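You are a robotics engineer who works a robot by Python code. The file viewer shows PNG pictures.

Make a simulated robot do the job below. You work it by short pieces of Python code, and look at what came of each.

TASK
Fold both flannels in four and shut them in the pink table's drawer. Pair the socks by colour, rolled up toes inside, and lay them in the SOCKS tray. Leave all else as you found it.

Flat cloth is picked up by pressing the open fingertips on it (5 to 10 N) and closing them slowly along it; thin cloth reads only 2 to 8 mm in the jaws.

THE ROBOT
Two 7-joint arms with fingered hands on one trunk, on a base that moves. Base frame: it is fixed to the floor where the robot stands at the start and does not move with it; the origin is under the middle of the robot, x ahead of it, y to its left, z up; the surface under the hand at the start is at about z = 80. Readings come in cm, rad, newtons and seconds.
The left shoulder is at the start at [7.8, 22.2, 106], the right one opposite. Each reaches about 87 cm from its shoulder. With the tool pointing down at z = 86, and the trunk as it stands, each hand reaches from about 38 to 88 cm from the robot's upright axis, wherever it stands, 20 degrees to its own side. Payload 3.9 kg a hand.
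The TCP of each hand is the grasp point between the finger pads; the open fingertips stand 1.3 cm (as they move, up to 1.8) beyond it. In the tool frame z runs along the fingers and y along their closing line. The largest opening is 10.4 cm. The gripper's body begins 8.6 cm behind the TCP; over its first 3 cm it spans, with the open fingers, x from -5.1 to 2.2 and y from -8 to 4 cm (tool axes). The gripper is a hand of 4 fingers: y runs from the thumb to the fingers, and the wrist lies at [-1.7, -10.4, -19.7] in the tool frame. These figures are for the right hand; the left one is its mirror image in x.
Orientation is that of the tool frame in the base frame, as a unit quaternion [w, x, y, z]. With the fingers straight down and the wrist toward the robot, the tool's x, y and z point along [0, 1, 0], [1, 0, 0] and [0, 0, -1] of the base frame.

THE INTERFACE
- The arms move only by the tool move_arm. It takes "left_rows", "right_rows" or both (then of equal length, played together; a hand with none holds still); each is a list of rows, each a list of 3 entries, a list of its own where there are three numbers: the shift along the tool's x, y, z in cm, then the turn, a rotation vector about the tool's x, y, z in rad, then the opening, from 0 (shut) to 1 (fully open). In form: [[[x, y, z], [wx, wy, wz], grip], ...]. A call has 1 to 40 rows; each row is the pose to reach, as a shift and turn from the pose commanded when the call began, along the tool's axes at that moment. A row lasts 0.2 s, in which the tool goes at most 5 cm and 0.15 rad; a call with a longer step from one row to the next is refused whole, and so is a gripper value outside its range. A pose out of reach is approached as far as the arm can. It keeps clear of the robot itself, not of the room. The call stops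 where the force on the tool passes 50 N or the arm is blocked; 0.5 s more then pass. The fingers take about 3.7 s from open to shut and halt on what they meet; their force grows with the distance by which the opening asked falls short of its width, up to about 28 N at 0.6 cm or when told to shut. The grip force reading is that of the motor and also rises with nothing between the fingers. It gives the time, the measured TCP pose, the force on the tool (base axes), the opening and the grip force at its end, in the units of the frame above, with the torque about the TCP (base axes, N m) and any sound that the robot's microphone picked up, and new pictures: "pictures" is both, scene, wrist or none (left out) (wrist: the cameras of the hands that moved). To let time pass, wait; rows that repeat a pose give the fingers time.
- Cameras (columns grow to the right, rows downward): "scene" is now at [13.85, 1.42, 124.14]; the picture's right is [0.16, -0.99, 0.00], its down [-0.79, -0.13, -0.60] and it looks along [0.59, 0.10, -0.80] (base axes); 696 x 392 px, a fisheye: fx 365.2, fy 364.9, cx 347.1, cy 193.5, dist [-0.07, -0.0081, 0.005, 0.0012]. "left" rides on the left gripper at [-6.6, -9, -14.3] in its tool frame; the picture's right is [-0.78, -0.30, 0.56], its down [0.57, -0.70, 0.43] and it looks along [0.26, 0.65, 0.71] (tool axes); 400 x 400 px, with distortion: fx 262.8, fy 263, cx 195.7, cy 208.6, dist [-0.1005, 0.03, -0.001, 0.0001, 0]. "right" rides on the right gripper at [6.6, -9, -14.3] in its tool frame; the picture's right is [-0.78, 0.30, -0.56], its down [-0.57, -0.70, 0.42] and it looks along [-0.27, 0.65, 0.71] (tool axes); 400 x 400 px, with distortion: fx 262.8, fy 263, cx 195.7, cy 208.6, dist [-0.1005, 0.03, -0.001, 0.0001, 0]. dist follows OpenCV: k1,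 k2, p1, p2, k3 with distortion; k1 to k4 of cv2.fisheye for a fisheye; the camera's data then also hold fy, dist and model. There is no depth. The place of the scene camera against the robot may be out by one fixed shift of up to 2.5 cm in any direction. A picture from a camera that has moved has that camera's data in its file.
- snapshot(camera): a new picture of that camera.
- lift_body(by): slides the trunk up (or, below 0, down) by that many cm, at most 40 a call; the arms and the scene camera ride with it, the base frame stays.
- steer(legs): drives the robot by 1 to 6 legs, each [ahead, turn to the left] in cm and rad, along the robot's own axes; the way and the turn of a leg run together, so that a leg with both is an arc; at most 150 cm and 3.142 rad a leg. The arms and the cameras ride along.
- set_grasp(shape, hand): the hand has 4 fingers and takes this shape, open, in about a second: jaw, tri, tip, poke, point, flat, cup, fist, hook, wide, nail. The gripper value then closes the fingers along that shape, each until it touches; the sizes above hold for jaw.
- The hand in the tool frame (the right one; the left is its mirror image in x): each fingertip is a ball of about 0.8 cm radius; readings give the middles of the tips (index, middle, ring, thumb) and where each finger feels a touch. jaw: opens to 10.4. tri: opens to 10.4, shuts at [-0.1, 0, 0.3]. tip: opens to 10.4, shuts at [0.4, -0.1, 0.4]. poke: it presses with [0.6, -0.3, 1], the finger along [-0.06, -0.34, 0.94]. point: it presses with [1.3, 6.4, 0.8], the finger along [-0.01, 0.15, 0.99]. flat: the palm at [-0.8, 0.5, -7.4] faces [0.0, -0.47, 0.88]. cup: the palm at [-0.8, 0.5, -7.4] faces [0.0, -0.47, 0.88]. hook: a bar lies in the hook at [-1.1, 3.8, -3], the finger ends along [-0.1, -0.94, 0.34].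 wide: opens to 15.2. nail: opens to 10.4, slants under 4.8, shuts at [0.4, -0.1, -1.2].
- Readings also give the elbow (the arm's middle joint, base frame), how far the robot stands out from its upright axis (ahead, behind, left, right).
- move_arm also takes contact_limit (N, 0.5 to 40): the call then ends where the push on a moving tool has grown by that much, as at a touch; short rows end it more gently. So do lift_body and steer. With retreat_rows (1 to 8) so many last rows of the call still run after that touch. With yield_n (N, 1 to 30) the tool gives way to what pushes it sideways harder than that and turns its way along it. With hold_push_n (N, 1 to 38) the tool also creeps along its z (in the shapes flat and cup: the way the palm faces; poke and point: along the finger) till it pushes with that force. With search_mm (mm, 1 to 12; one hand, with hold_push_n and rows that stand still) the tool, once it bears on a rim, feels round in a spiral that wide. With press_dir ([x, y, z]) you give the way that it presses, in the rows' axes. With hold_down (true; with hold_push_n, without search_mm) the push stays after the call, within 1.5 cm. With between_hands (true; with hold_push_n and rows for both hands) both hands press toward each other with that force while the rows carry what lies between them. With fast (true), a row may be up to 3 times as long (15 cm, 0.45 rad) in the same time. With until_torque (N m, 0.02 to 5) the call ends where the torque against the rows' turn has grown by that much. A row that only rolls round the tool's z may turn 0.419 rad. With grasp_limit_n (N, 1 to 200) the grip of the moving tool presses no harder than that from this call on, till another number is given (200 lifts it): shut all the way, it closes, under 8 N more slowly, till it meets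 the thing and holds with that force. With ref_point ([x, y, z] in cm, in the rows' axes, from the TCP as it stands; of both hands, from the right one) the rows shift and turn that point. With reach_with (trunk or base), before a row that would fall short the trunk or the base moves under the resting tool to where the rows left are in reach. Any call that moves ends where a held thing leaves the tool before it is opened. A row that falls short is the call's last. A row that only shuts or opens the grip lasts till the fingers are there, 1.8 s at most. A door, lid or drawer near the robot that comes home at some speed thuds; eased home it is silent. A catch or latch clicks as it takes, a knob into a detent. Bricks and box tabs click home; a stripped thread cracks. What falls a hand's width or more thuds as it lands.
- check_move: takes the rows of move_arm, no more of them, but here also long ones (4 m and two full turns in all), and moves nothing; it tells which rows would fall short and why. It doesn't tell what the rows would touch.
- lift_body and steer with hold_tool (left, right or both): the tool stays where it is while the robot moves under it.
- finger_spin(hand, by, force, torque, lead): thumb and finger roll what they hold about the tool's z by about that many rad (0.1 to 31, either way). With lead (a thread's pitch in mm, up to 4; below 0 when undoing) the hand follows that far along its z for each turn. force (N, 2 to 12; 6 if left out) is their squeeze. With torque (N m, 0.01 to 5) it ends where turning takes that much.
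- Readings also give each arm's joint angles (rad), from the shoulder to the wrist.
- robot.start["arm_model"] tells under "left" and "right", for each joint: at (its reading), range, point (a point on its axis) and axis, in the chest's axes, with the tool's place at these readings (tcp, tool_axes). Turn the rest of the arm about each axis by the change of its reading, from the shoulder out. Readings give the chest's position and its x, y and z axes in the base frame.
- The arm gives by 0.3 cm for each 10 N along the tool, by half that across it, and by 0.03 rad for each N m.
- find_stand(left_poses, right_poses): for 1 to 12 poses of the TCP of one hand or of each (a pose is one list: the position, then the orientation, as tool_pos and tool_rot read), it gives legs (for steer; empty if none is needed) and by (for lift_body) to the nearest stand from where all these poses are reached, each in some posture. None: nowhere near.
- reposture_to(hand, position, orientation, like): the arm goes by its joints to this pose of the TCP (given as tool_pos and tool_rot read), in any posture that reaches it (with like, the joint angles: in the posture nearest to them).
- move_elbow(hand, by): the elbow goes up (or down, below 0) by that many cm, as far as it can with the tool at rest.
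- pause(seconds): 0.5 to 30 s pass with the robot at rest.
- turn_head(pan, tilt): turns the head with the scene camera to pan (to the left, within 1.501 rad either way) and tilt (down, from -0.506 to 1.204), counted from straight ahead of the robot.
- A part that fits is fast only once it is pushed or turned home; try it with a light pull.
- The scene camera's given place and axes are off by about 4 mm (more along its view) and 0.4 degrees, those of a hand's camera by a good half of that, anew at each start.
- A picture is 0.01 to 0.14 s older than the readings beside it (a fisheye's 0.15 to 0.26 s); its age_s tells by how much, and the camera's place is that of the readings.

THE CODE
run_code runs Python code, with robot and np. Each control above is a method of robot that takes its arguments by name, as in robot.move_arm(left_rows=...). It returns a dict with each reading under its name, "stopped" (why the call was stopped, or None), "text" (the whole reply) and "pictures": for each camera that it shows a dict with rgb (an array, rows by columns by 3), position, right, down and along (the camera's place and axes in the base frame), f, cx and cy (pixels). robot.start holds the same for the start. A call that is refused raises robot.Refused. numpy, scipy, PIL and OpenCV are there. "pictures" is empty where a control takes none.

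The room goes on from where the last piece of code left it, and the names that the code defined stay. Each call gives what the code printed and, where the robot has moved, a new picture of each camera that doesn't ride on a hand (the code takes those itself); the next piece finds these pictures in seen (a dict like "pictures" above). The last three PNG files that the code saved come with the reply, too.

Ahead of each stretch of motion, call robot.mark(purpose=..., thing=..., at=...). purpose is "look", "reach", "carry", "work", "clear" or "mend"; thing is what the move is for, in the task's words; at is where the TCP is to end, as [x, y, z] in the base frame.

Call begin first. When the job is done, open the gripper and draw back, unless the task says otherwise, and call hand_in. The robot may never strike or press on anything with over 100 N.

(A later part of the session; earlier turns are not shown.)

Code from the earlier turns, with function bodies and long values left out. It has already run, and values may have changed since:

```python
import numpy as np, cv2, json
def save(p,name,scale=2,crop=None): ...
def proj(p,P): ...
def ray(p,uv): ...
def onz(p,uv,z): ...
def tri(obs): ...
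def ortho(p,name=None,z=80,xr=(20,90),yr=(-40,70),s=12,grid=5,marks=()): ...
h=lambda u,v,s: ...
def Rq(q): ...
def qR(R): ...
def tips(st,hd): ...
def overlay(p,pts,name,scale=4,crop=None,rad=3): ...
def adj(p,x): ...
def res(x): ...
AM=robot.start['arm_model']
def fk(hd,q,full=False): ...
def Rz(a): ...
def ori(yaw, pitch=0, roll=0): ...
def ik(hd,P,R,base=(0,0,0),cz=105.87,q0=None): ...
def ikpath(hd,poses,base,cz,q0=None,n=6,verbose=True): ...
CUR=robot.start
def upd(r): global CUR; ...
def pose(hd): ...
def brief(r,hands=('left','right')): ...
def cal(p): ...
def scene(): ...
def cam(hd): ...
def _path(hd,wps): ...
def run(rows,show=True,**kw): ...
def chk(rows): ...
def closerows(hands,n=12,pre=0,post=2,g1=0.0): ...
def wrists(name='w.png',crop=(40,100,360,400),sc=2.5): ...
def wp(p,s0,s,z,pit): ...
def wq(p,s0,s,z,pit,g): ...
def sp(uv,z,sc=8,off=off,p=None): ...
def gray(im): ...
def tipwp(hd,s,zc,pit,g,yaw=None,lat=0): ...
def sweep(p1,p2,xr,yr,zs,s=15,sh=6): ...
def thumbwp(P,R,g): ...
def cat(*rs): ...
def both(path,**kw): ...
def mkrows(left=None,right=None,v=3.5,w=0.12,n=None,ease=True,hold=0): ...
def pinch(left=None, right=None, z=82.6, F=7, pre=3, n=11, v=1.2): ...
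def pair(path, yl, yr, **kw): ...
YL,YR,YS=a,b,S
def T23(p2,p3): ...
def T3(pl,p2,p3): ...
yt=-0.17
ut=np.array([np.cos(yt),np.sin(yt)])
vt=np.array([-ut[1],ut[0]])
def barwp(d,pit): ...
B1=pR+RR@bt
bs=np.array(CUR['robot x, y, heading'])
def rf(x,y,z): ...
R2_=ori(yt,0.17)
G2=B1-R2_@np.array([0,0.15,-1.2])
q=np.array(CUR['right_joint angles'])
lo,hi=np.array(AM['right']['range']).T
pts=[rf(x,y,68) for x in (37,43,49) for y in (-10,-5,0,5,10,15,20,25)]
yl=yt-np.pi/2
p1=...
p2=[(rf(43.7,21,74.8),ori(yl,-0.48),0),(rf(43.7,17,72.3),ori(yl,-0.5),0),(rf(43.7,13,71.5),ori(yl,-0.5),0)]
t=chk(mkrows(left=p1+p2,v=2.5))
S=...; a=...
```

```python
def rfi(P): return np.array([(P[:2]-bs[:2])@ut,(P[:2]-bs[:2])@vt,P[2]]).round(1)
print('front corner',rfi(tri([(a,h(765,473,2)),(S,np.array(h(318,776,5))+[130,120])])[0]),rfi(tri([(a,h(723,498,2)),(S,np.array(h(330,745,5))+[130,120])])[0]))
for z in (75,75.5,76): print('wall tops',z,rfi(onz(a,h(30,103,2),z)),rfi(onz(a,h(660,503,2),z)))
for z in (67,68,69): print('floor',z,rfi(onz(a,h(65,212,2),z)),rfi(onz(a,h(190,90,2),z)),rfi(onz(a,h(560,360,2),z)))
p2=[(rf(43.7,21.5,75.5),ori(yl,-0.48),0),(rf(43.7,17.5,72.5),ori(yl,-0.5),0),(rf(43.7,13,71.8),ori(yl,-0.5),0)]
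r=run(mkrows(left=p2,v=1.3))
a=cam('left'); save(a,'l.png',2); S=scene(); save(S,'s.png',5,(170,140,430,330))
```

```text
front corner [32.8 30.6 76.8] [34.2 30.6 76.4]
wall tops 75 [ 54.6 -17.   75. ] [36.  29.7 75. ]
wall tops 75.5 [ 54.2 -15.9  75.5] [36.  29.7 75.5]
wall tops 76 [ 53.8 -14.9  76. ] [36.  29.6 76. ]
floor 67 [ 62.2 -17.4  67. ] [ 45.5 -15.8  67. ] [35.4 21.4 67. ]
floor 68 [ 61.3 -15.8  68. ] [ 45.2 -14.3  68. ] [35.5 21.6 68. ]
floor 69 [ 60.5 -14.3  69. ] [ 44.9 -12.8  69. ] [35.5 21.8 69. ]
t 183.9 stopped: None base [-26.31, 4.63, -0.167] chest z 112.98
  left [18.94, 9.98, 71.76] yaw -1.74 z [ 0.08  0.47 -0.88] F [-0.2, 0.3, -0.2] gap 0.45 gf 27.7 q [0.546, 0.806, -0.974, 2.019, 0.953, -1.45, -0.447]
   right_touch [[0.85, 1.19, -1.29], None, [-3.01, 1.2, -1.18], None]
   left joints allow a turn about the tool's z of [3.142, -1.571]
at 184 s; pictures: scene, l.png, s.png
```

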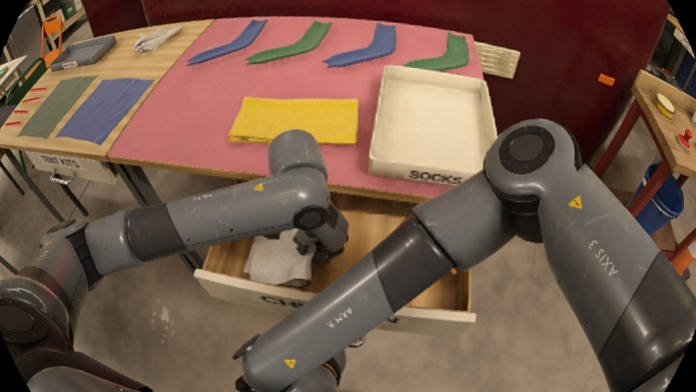

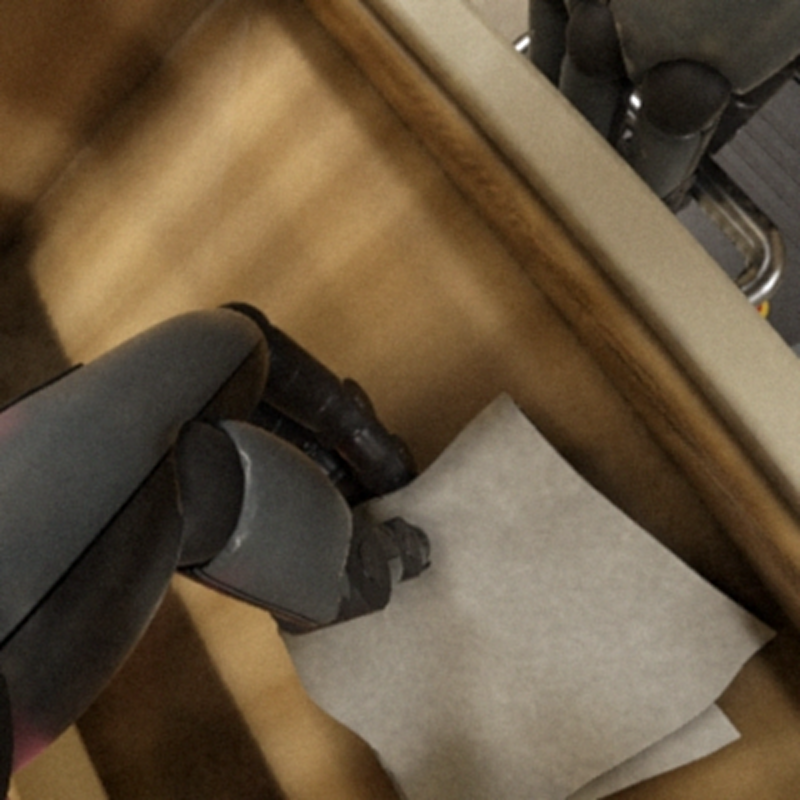

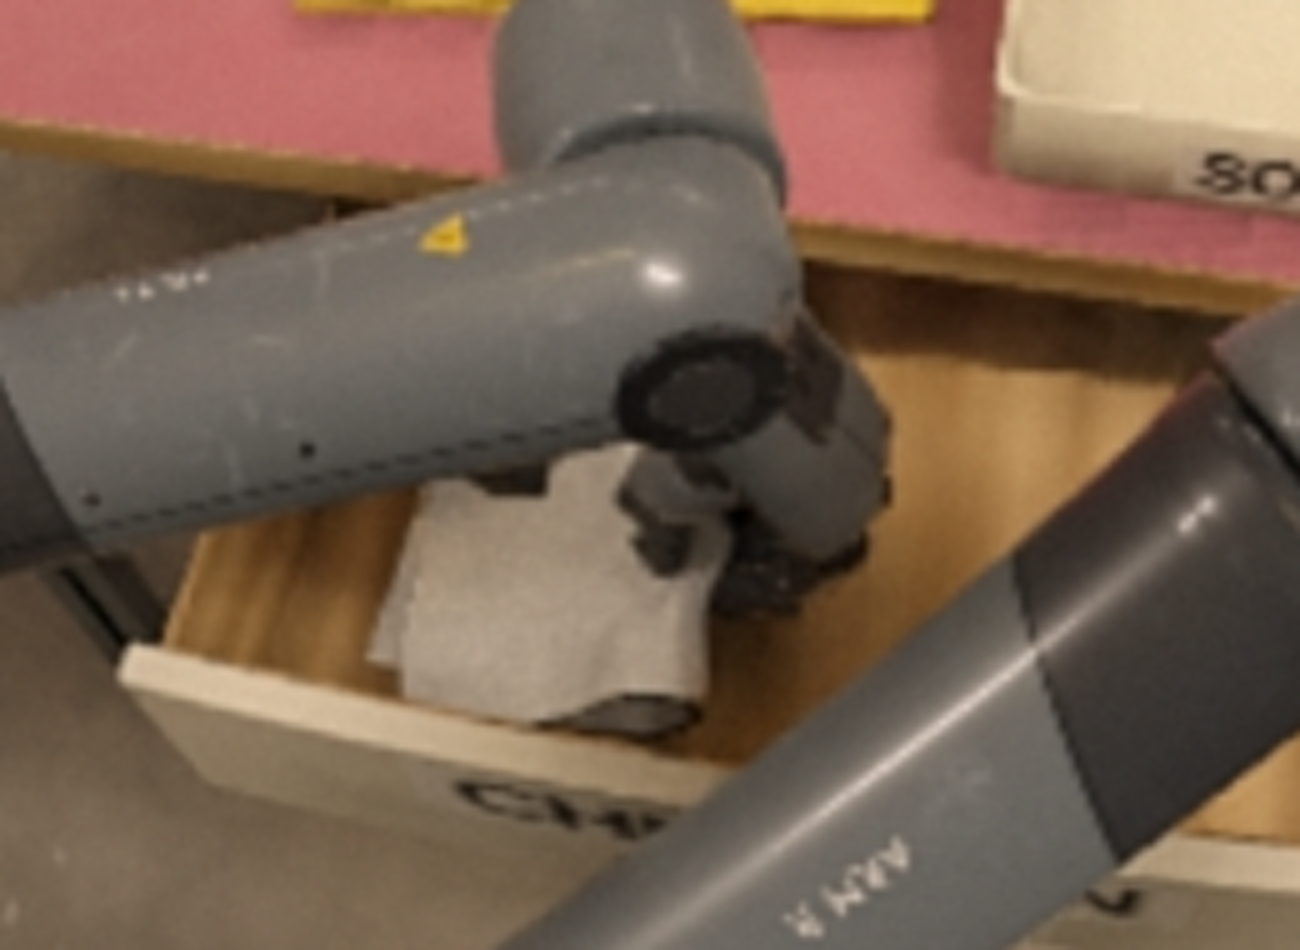

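```python
robot.mark(purpose='clear',thing='white flannel',at=rf(43.7,12,82).round(1).tolist())
r=run(mkrows(left=[(rf(43.7,12.6,70.9),ori(yl,-0.5),0)],n=3),show=False)
r=run(mkrows(left=[(rf(43.7,12.3,71.2),ori(yl,-0.5),0.12),(rf(43.7,11.3,72.3),ori(yl,-0.42),0.35)],n=7,ease=False))
r=run(mkrows(left=[(rf(43.7,11.2,76),ori(yl,-0.3),0.42),(rf(44,16,85),ori(yl,-0.1),0.5)],v=2.5))
a=cam('left'); save(a,'l.png',2); S=scene(); save(S,'s.png',5,(170,140,430,330))
```

```text
t 186.6 stopped: None base [-26.31, 4.63, -0.167] chest z 112.98
  left [18.7, 8.33, 72.3] yaw -1.73 z [ 0.06  0.4  -0.91] F [-0.3, 0.0, -0.1] gap 3.57 gf 0.1 q [0.529, 0.799, -0.939, 2.032, 0.988, -1.407, -0.454]
   right_touch [[0.9, 1.22, -1.25], None, [-3.11, 1.09, -1.21], None]
   left joints allow a turn about the tool's z of [3.142, -1.745]
t 188.7 stopped: None base [-26.31, 4.63, -0.167] chest z 112.98
  left [19.69, 13.02, 84.99] yaw -1.74 z [ 0.02  0.09 -1.  ] F [-0.3, 0.0, 0.3] gap 5.04 gf 0.1 q [0.38, 1.08, -0.445, 2.236, 1.52, -1.36, -0.651]
   right_touch [[0.92, 1.15, -1.35], None, [-3.09, 1.18, -1.15], None]
   left joints allow a turn about the tool's z of [2.967, -2.094]
at 189 s; pictures: scene, l.png, s.png
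```

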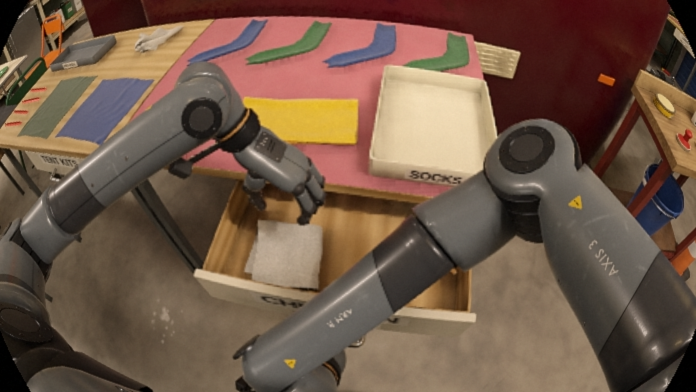

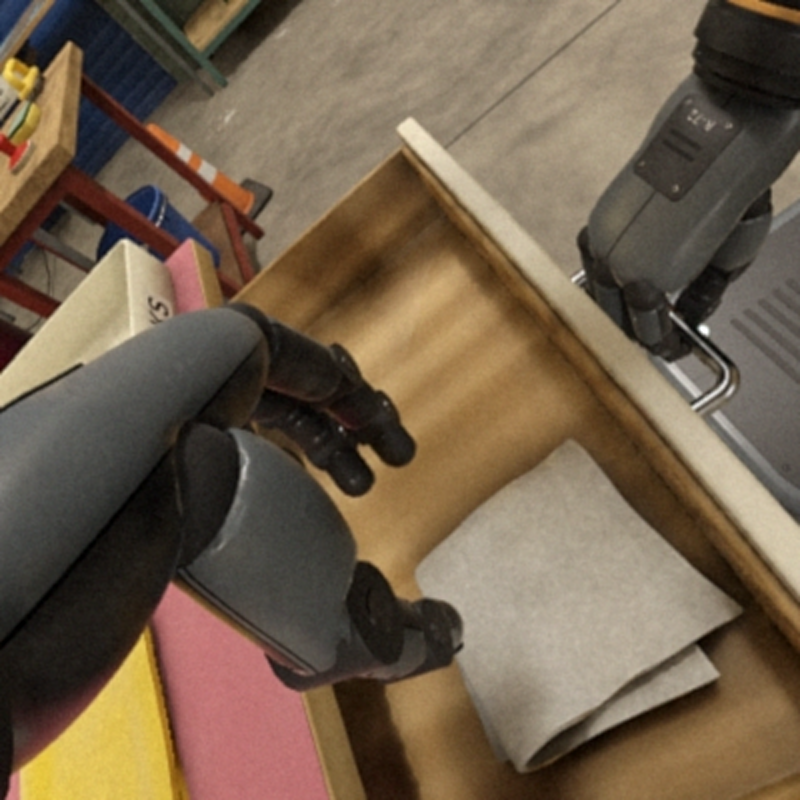

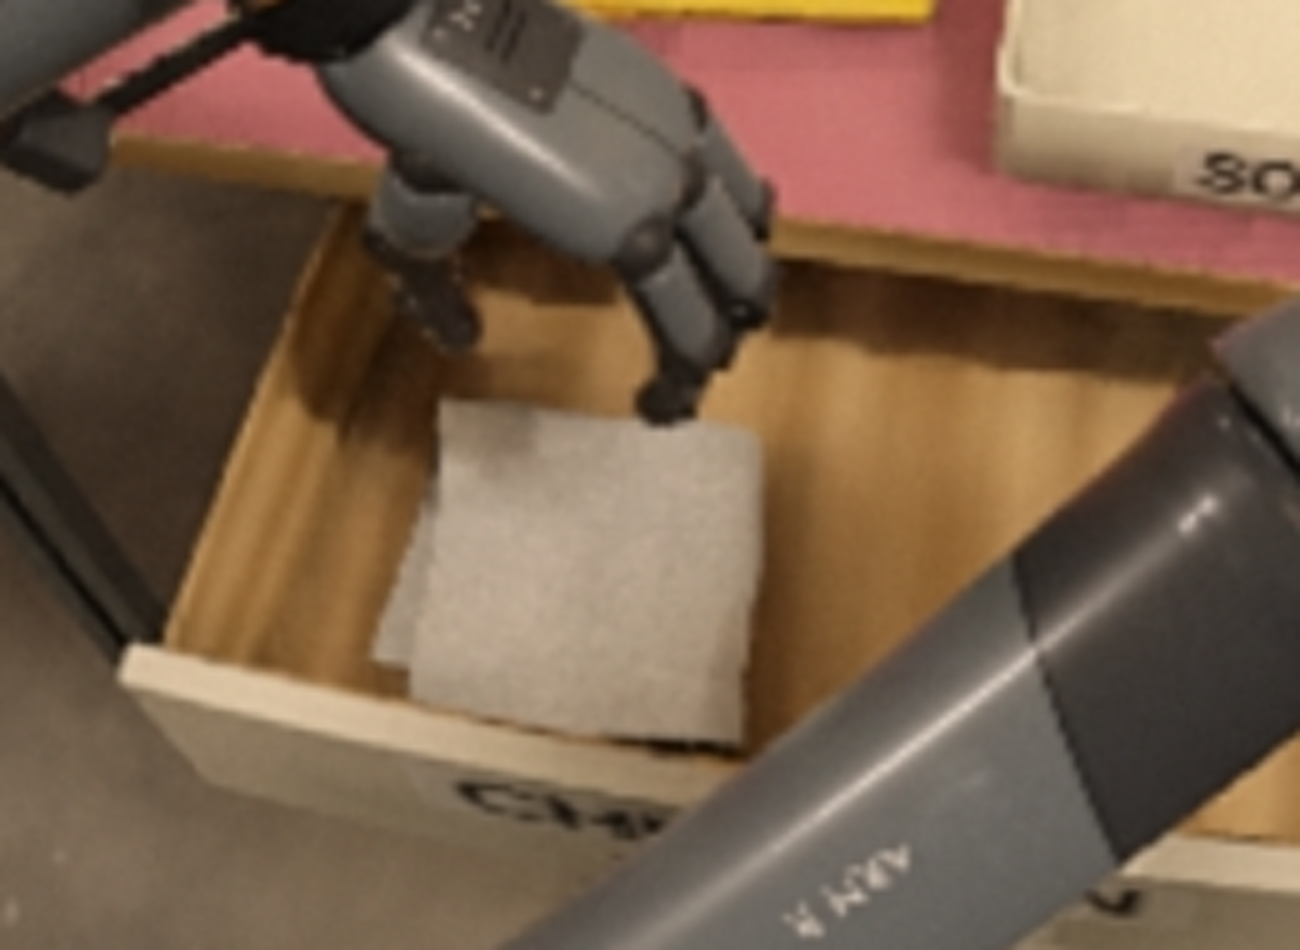

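```python
ortho(a,'o2.png',z=69.3,xr=(8,32),yr=(2,28),s=25,grid=2)
print('yellow left end',onz(YL,h(453,567,2),82.0),onz(YL,h(555,790,2),81.2),'right end',onz(YR,h(326,544,2),82.0),onz(YR,h(225,790,2),81.2))
yy=-0.09-np.pi/2; gY=np.array([45.2,13.6])
rows=mkrows(left=[([27,13.5,89.5],ori(yl+0.03,0),0.53),([38,13.6,89],ori(yy),0.53),([*gY,86],ori(yy),0.53)],v=3)
t=chk(rows)
if 'every row' in t:
    robot.mark(purpose='reach',thing='yellow flannel',at=[*gY,86])
    r=run(rows)
    a=cam('left'); S=scene()
    ortho(a,'o.png',z=81.2,xr=(32,56),yr=(-4,28),s=28,grid=2,marks=tips(CUR,'left'))
```

```text
yellow left end [51.09780333 25.79116622 82.        ] [40.58538109 27.04316843 81.2       ] right end [48.9664957   0.81220744 82.        ] [37.32069735  1.70298084 81.2       ]
12 rows: every row is in reach
left fingertips at the last pose, as now bent (base frame): [[43.9, 10.4, 85.6], [46.0, 10.1, 85.6], [48.1, 9.9, 86.0], [45.5, 17.0, 85.7]]
t 191.6 stopped: None base [-26.31, 4.63, -0.167] chest z 112.98
  left [45.15, 13.62, 85.87] yaw -1.66 z [-0.01  0.   -1.  ] F [-0.2, -0.2, 0.4] gap 5.4 gf 0.1 q [1.079, 0.616, -0.564, 0.86, 1.566, -1.51, -1.229]
   right_touch [[0.95, 1.2, -1.29], None, [-3.11, 1.3, -1.24], None]
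   left joints allow a turn about the tool's z of [0.175, -3.316]
at 192 s; pictures: scene, o2.png, o.png
```

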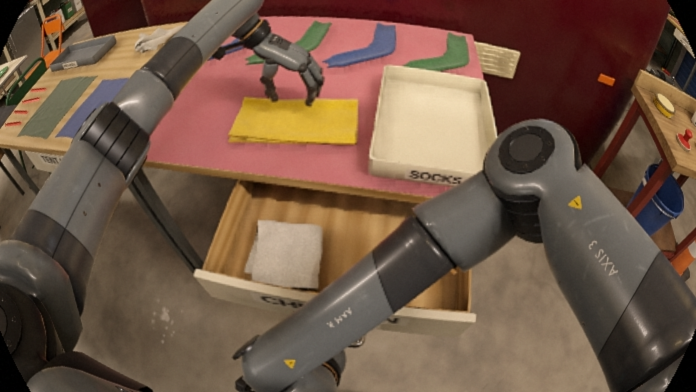

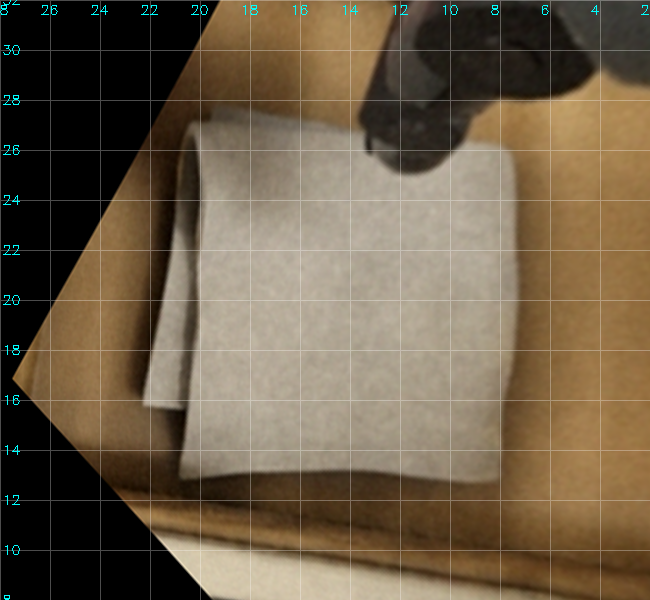

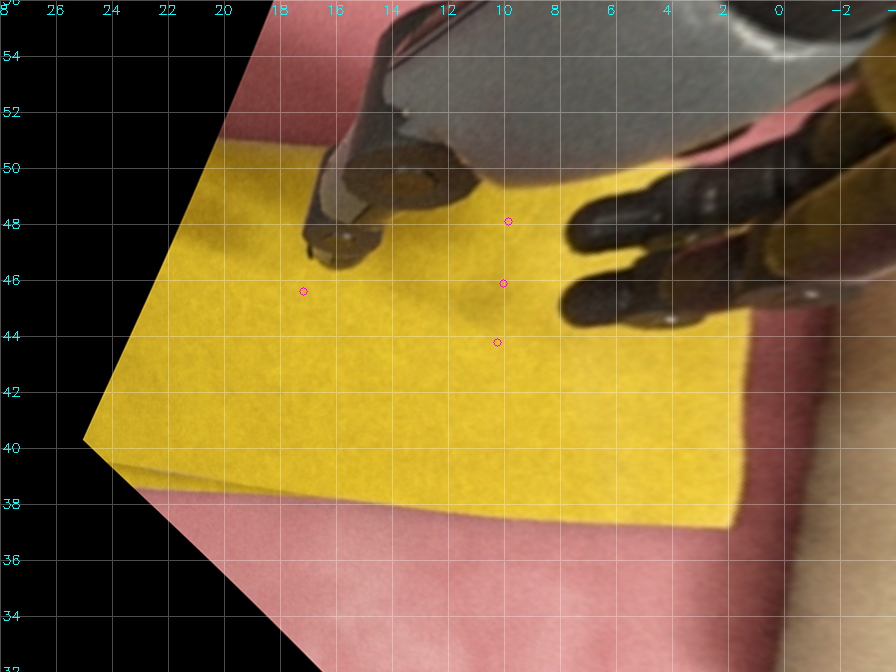

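```python
gY=np.array([45.6,14.15])
robot.mark(purpose='reach',thing='yellow flannel',at=[*gY,81.6])
r=pinch(left=(gY,yy),z=83.0,v=1.5,F=8,n=13)
a=cam('left'); save(a,'l.png',2); S=scene(); save(S,'s.png',8,(220,50,370,160))
```

```text
2 rows: every row is in reach
left fingertips at the last pose, as now bent (base frame): [[44.4, 10.7, 82.7], [46.5, 10.5, 82.7], [48.6, 10.3, 83.1], [46.1, 17.7, 82.8]]
t 199.4 stopped: None base [-26.31, 4.63, -0.167] chest z 112.96
  left [45.66, 13.92, 81.61] yaw -1.66 z [ 0.01 -0.   -1.  ] F [-0.9, -1.6, 8.1] gap 1.14 gf 28.5 q [1.087, 0.548, -0.569, 0.696, 1.541, -1.454, -1.347]
   left_mean force [-0.6, -0.71, 6.62]
   right_mean force [10.59, -4.46, -1.8]
   right_touch [[0.84, 1.25, -1.23], None, [-3.14, 1.28, -1.21], None]
   left joints allow a turn about the tool's z of [0.0, -3.316]
at 199 s; pictures: scene, l.png, s.png
```

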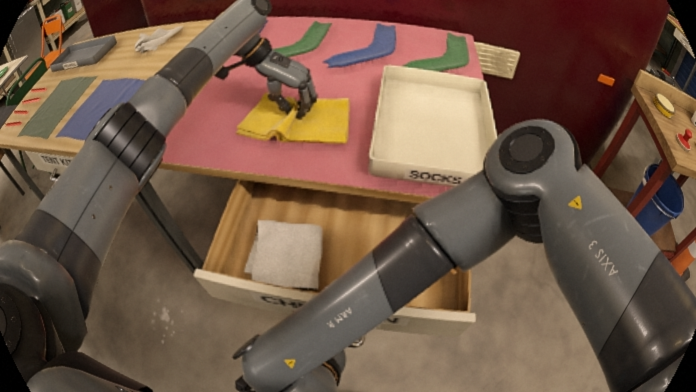

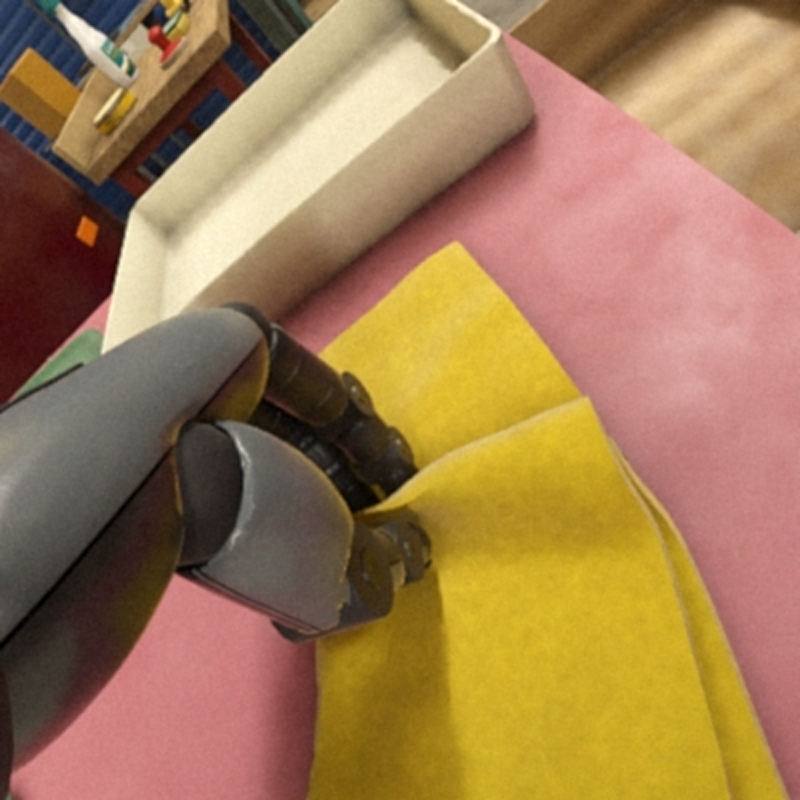

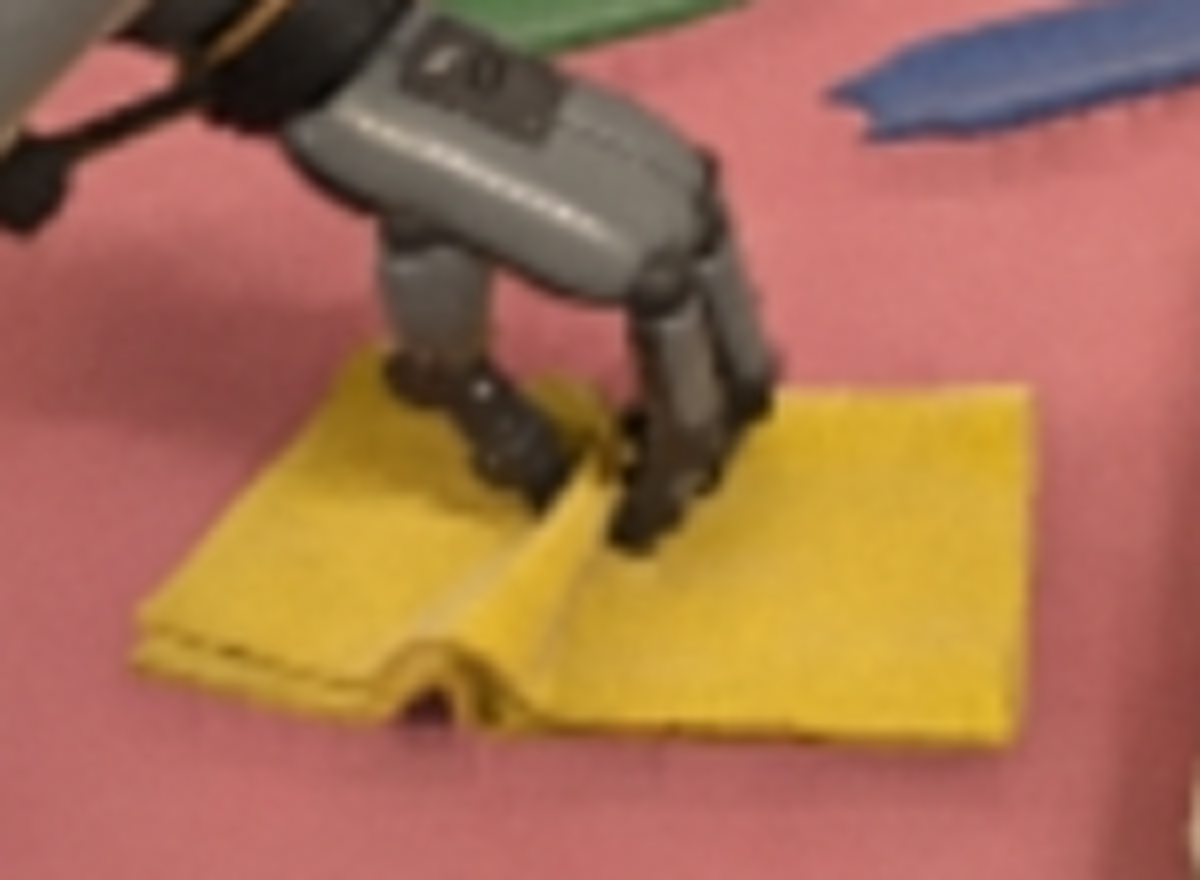

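```python
pL,RL=pose('left')
rows=mkrows(left=[(pL+[-0.5,0,5],RL),(pL+[-3,0,12],RL),([33,11.5,96],ori(yl+0.03,-0.1)),(rf(46,13,92),ori(yl,-0.45))],v=2.8); t=chk(rows)
chk(mkrows(left=[(rf(46,13,92),ori(yl,-0.45)),(rf(45,5,82),ori(yl,-0.75)),(rf(45,1,77),ori(yl,-0.65)),(rf(45,-6.5,71),ori(yl,-0.42))]))
if 'every row' in t:
    robot.mark(purpose='carry',thing='yellow flannel',at=rf(45,-6.5,71).round(1).tolist())
    r=run(rows)
    a=cam('left'); save(a,'l.png',2); S=scene(); save(S,'s.png',6,(200,90,400,280))
```

```text
17 rows: every row is in reach
left fingertips at the last pose, as now bent (base frame): [[20.3, 8.8, 90.5], [22.1, 8.4, 90.5], [24.1, 8.4, 91.0], [21.2, 10.3, 91.8]]
27 rows: every row is in reach
left fingertips at the last pose, as now bent (base frame): [[16.0, -10.1, 69.4], [17.9, -10.6, 69.4], [19.8, -10.5, 69.9], [17.0, -8.6, 70.6]]
t 203.3 stopped: None base [-26.31, 4.63, -0.167] chest z 112.95
  left [21.25, 9.76, 91.51] yaw -1.74 z [ 0.07  0.44 -0.9 ] F [-0.2, 0.2, -0.4] gap 0.39 gf 27.8 q [0.817, 0.92, -0.677, 2.171, 1.412, -1.733, -0.337]
   right_touch [[0.93, 1.24, -1.32], None, [-3.08, 1.22, -1.22], None]
   left joints allow a turn about the tool's z of [2.793, -2.094]
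at 204 s; pictures: scene, l.png, s.png
```

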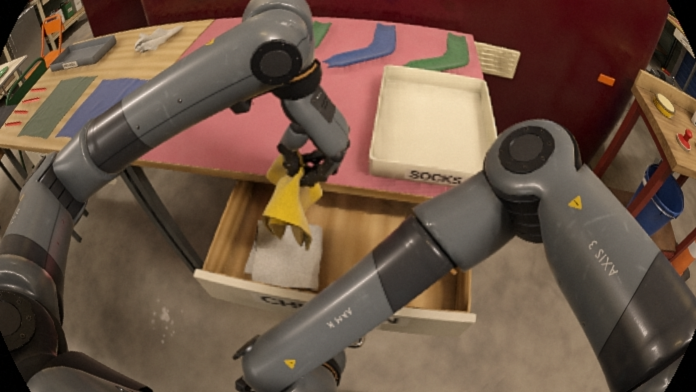

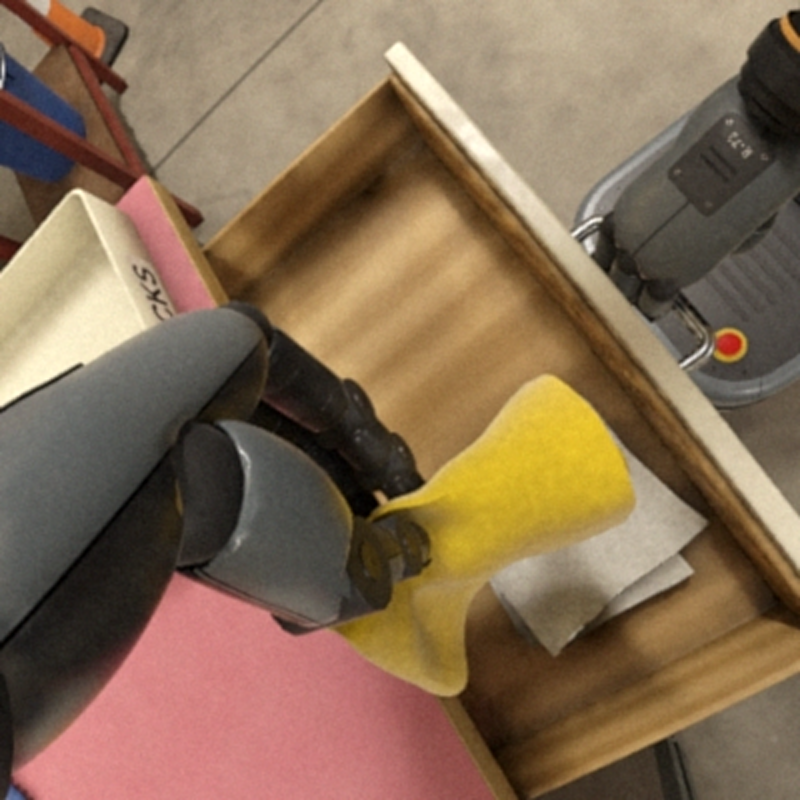

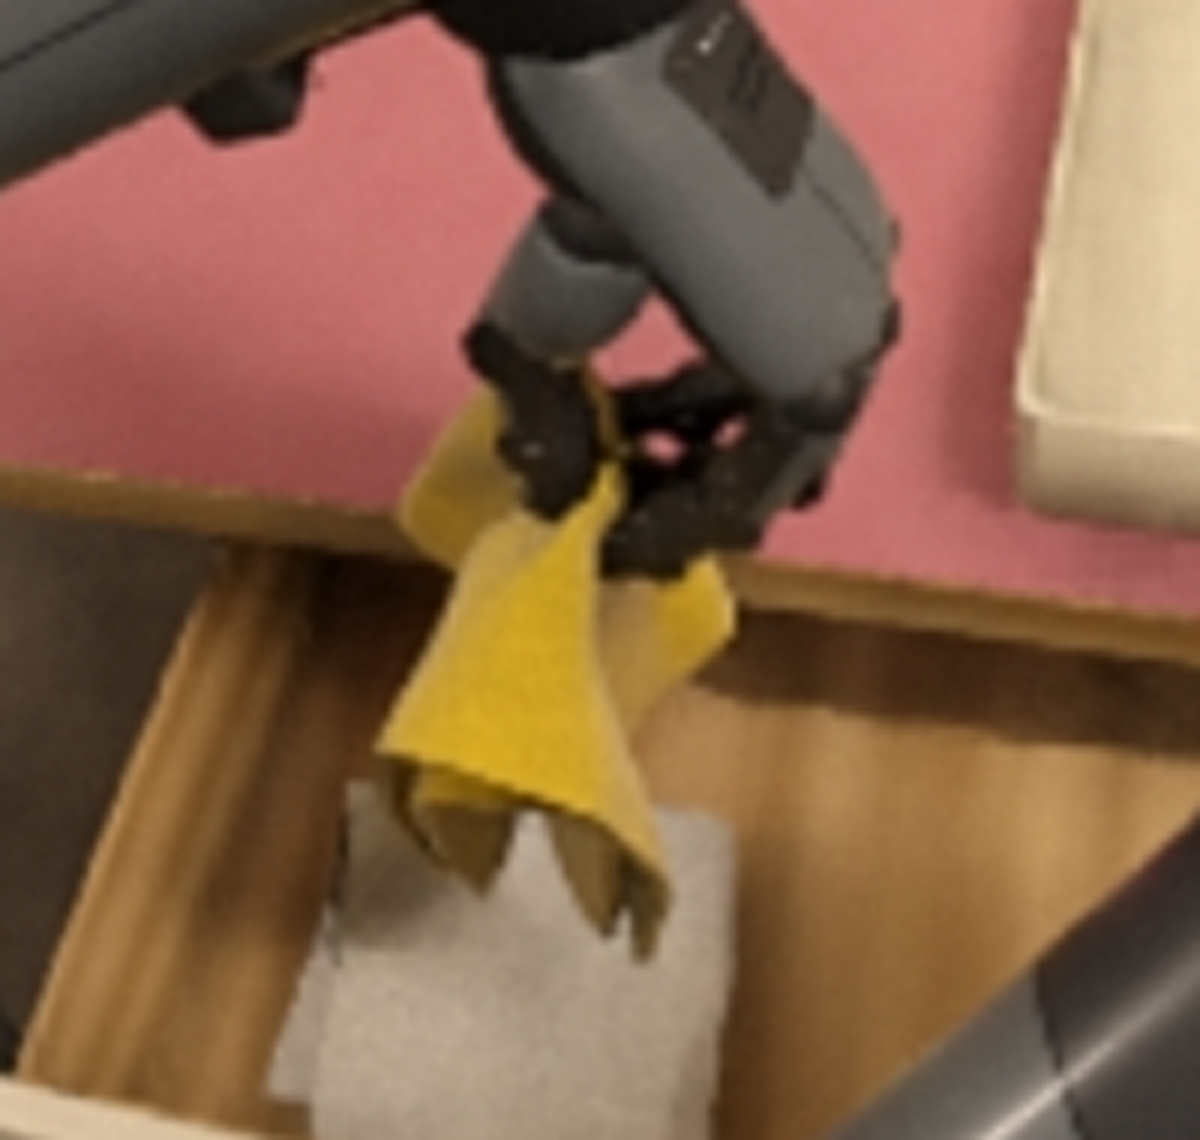

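```python
X=45.2
p0=[(rf(X,0,92.5),ori(yl,0.1),0),(rf(X,-14,91.5),ori(yl,0.55),0),(rf(X,-22.5,88),ori(yl,0.65),0),(rf(X,-23,83.5),ori(yl,0.62),0)]
p1=[(rf(X,-18,81.8),ori(yl,0.58),0),(rf(X,-11.5,79.5),ori(yl,0.52),0)]
p2=[(rf(X,-7.5,75.5),ori(yl,0.48),0),(rf(X,-3.5,72.5),ori(yl,0.46),0),(rf(X,1,71.6),ori(yl,0.45),0)]
t=chk(mkrows(left=p0+p1+p2,v=3.5,w=0.14))
ikpath('left',[w[:2] for w in p0+p1+p2],bs,112.95,q0=CUR['left_joint angles'])
print(rfi(np.array(CUR['right_elbow'])))
```

```text
27 rows: every row is in reach
left fingertips at the last pose, as now bent (base frame): [[17.4, -3.2, 71.8], [19.3, -3.6, 71.8], [21.3, -3.1, 71.9], [18.4, -1.7, 71.3]]
   left [18.2 -3.  92.5] [ 0.67  0.73 -0.58  2.17  1.42 -1.36 -0.36] 0.0 0.0 0.34
   left [ 15.9 -16.8  91.5] [ 0.56  0.43 -0.68  2.02  1.33 -0.97 -0.51] 0.0 0.0 0.5
   left [ 14.4 -25.2  88. ] [ 0.58  0.23 -0.8   1.79  1.28 -0.8  -0.62] 0.0 0.0 0.63
   left [ 14.3 -25.7  83.5] [ 0.57  0.2  -0.84  1.7   1.29 -0.77 -0.71] 0.01 0.0 0.61
   left [ 15.2 -20.8  81.8] [ 0.51  0.32 -0.81  1.79  1.33 -0.82 -0.74] 0.01 0.0 0.72
   left [ 16.3 -14.4  79.5] [ 0.44  0.46 -0.76  1.87  1.4  -0.88 -0.81] 0.02 0.0 0.65
   left [ 17.  -10.4  75.5] [ 0.38  0.52 -0.74  1.84  1.46 -0.89 -0.93] 0.01 0.0 0.68
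   left [17.6 -6.5 72.5] [ 0.33  0.57 -0.7   1.8   1.54 -0.92 -1.05] 0.01 0.0 0.71
   left [18.4 -2.  71.6] [ 0.28  0.64 -0.64  1.8   1.62 -0.97 -1.14] 0.01 0.0 0.71
[ 35.8 -13.3 107.3]
at 204 s; pictures: scene
```

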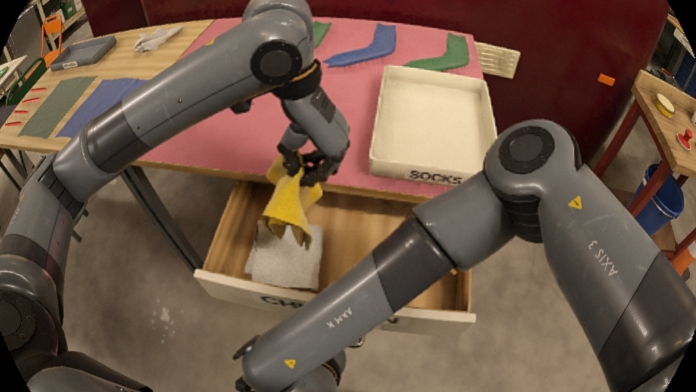

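```python
r=run(mkrows(left=p0,v=3.5,w=0.13),show=False)
if not r['stopped']: r=run(mkrows(left=p1,v=2.0))
else: brief(r)
a=cam('left'); save(a,'l.png',2); S=scene(); save(S,'s.png',5,(300,150,560,350))
```

```text
t 209.7 stopped: None base [-26.31, 4.63, -0.167] chest z 112.95
  left [16.32, -14.31, 79.5] yaw -1.74 z [-0.08 -0.49 -0.87] F [-0.5, 0.0, 0.3] gap 0.3 gf 27.2 q [0.436, 0.471, -0.759, 1.874, 1.415, -0.867, -0.812]
   right_touch [[0.93, 1.17, -1.38], None, [-3.04, 1.19, -1.17], None]
   left joints allow a turn about the tool's z of [2.443, -0.698]
at 210 s; pictures: scene, l.png, s.png
```

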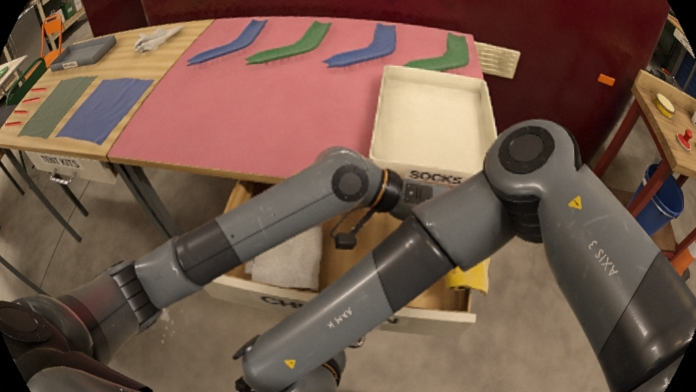

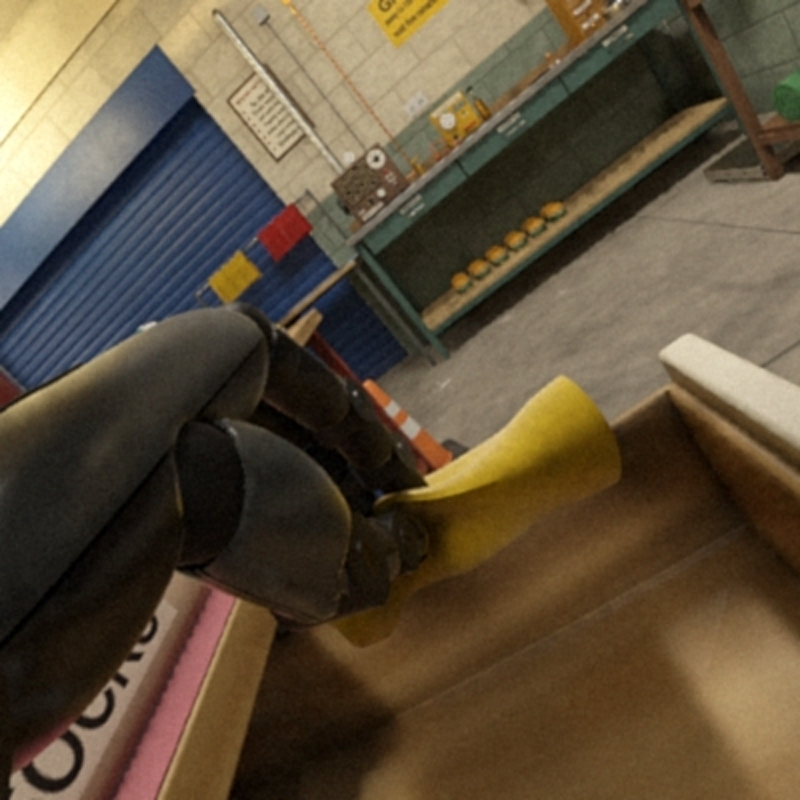

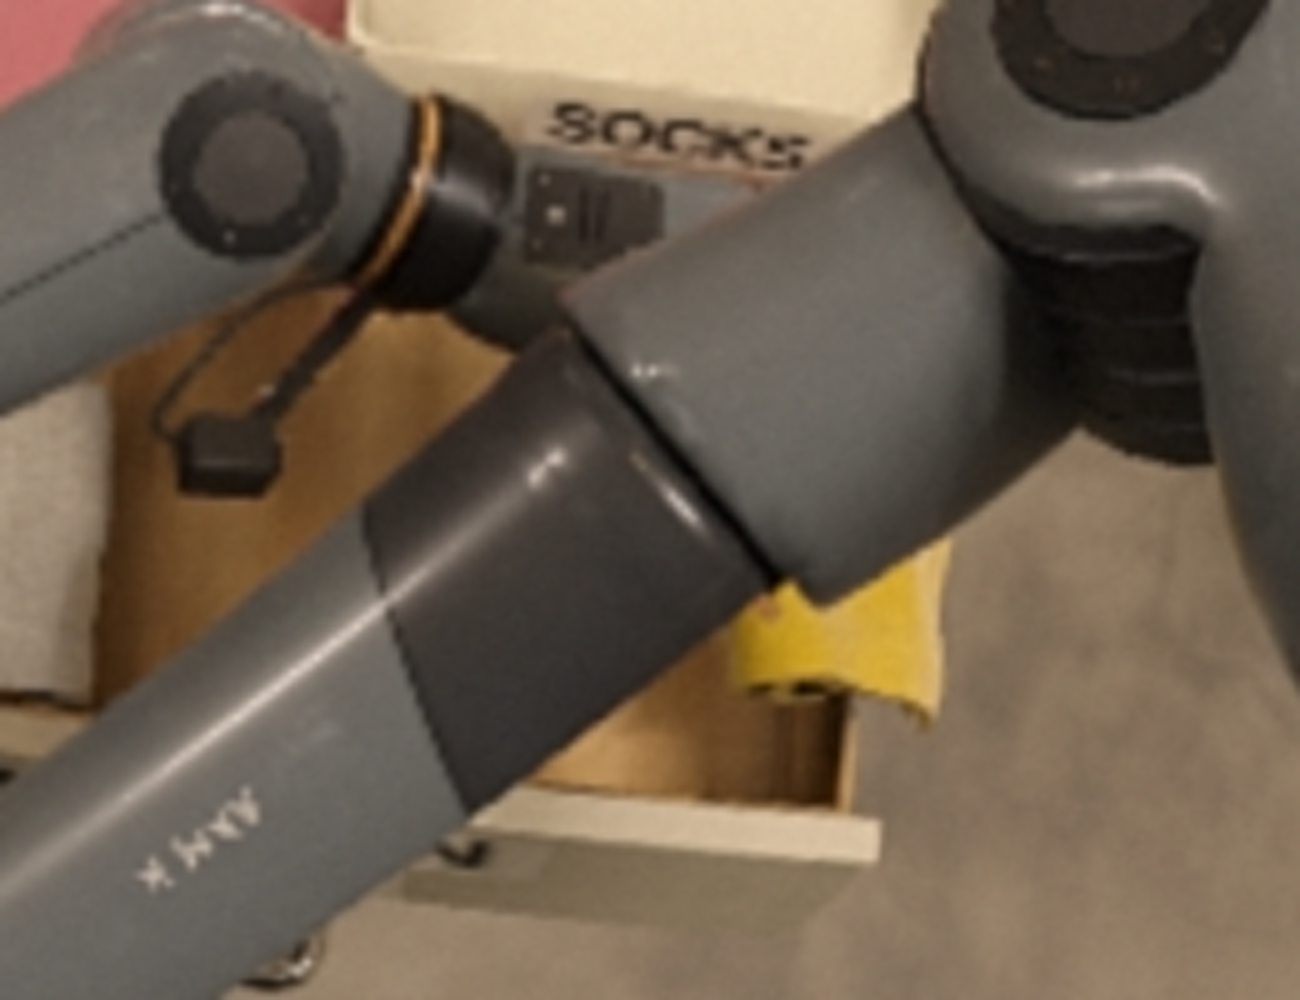

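```python
r=run(mkrows(left=p2,v=1.3))
a=cam('left'); save(a,'l.png',2); S=scene(); save(S,'s.png',5,(260,150,520,350))
```

```text
t 213.3 stopped: None base [-26.31, 4.63, -0.167] chest z 112.95
  left [18.47, -2.01, 71.64] yaw -1.74 z [-0.07 -0.43 -0.9 ] F [-0.5, 0.0, 0.3] gap 0.3 gf 28.5 q [0.283, 0.649, -0.639, 1.806, 1.632, -0.96, -1.147]
   right_touch [[0.93, 1.19, -1.36], None, [-3.07, 1.14, -1.23], None]
   left joints allow a turn about the tool's z of [2.793, -1.222]
at 213 s; pictures: scene, l.png, s.png
```

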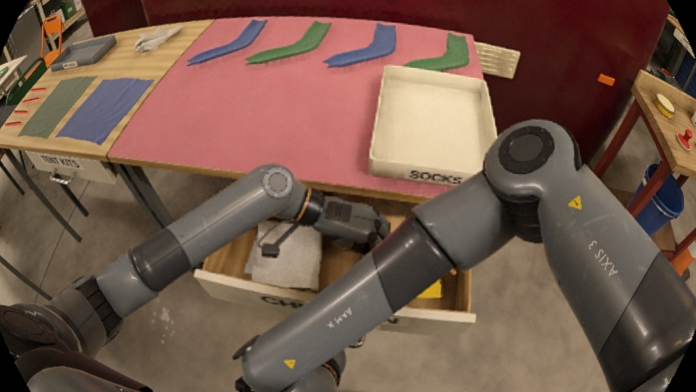

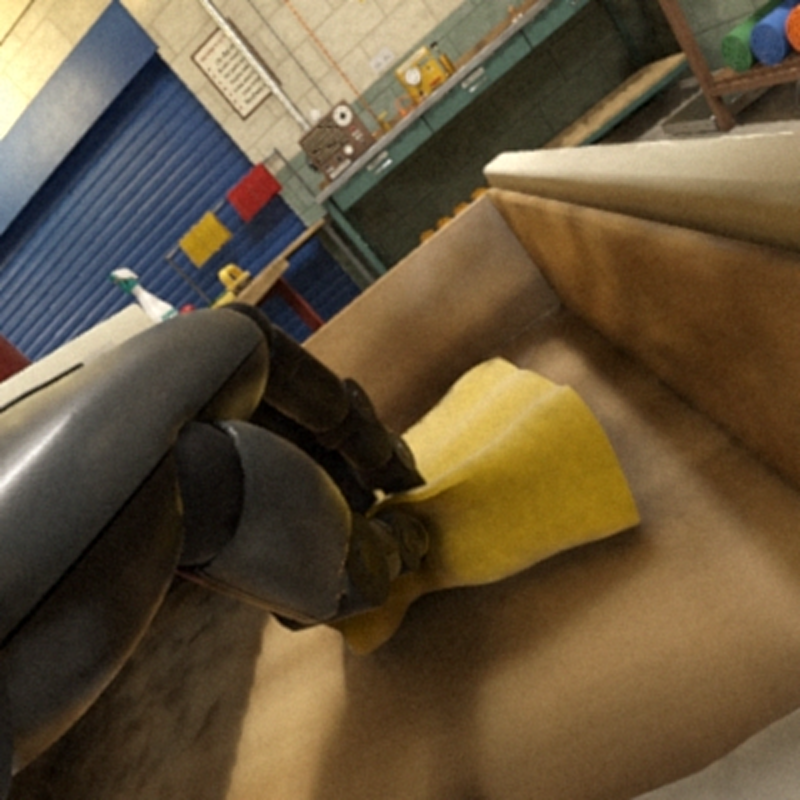

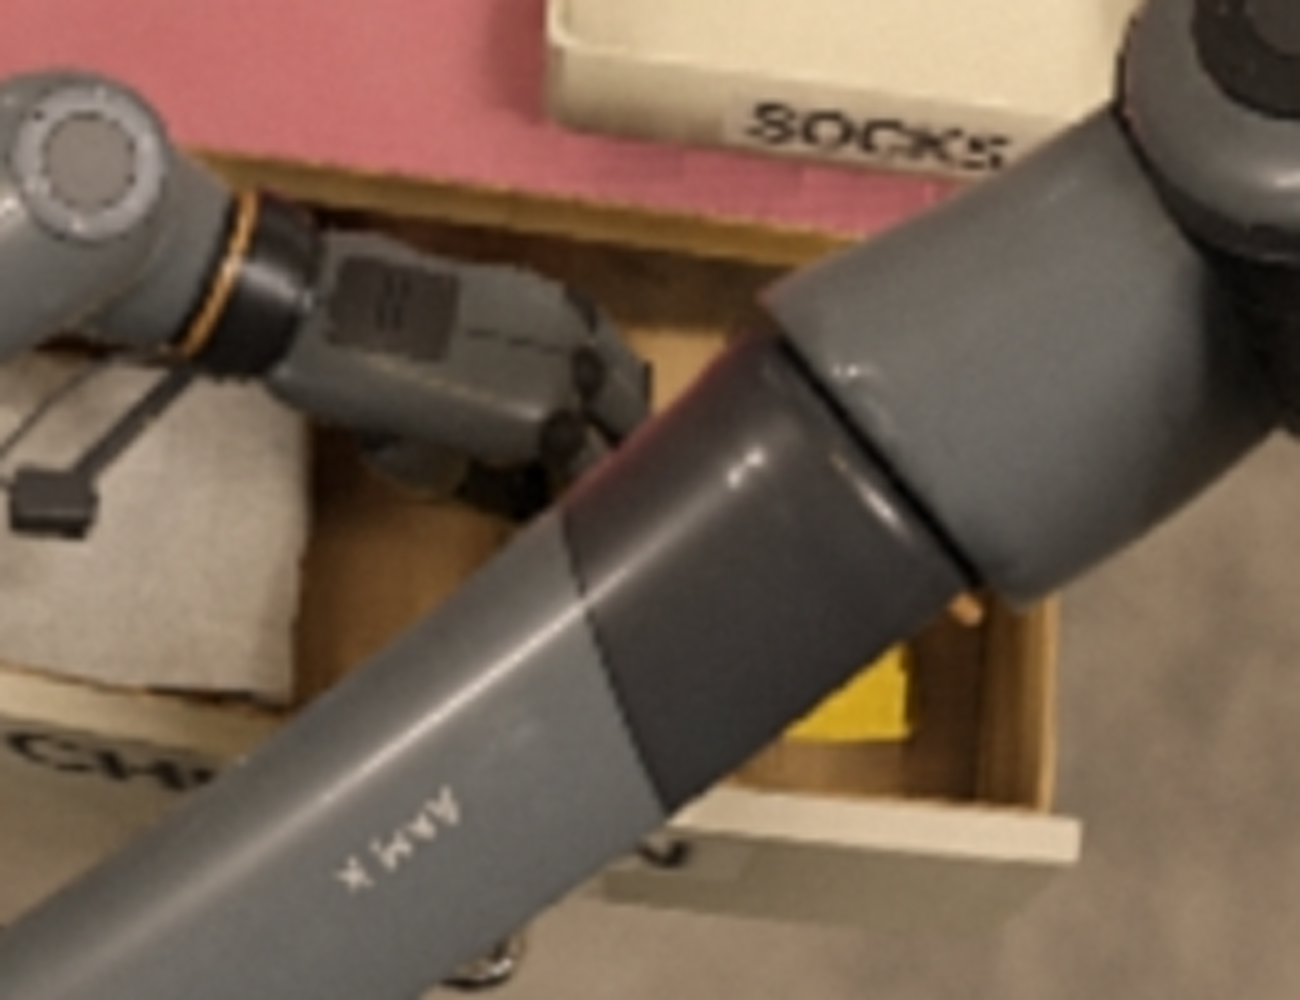

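```python
robot.mark(purpose='clear',thing='yellow flannel',at=rf(45,8,86).round(1).tolist())
r=run(mkrows(left=[(rf(X,1.5,70.9),ori(yl,0.45),0)],n=3),show=False)
r=run(mkrows(left=[(rf(X,1.8,71.2),ori(yl,0.45),0.12),(rf(X,2.8,72.3),ori(yl,0.38),0.35)],n=7,ease=False))
r=run(mkrows(left=[(rf(X,3,76),ori(yl,0.25),0.42),(rf(45.5,7,86),ori(yl+0.1,-0.1),0.45)],v=2.5))
a=cam('left'); save(a,'l.png',2); S=scene(); ortho(a,'o2.png',z=69.5,xr=(4,32),yr=(-20,22),s=25,grid=2)
```

```text
t 216.2 stopped: None base [-26.31, 4.63, -0.167] chest z 112.95
  left [18.68, -0.24, 72.34] yaw -1.75 z [-0.07 -0.37 -0.93] F [-0.3, 0.2, 0.3] gap 3.54 gf 0.0 q [0.295, 0.703, -0.641, 1.857, 1.593, -0.984, -1.077]
   right_touch [[0.89, 1.22, -1.33], None, [-3.06, 1.28, -1.2], None]
   left joints allow a turn about the tool's z of [2.793, -1.222]
t 218.3 stopped: None base [-26.31, 4.63, -0.167] chest z 112.95
  left [19.77, 3.81, 85.96] yaw -1.63 z [ 0.01  0.1  -0.99] F [-0.3, 0.0, 0.1] gap 4.59 gf 0.0 q [0.597, 0.894, -0.667, 2.199, 1.318, -1.346, -0.333]
   right_touch [[0.92, 1.17, -1.33], None, [-3.13, 1.29, -1.14], None]
   left joints allow a turn about the tool's z of [2.967, -1.222]
at 218 s; pictures: scene, l.png, o2.png
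```

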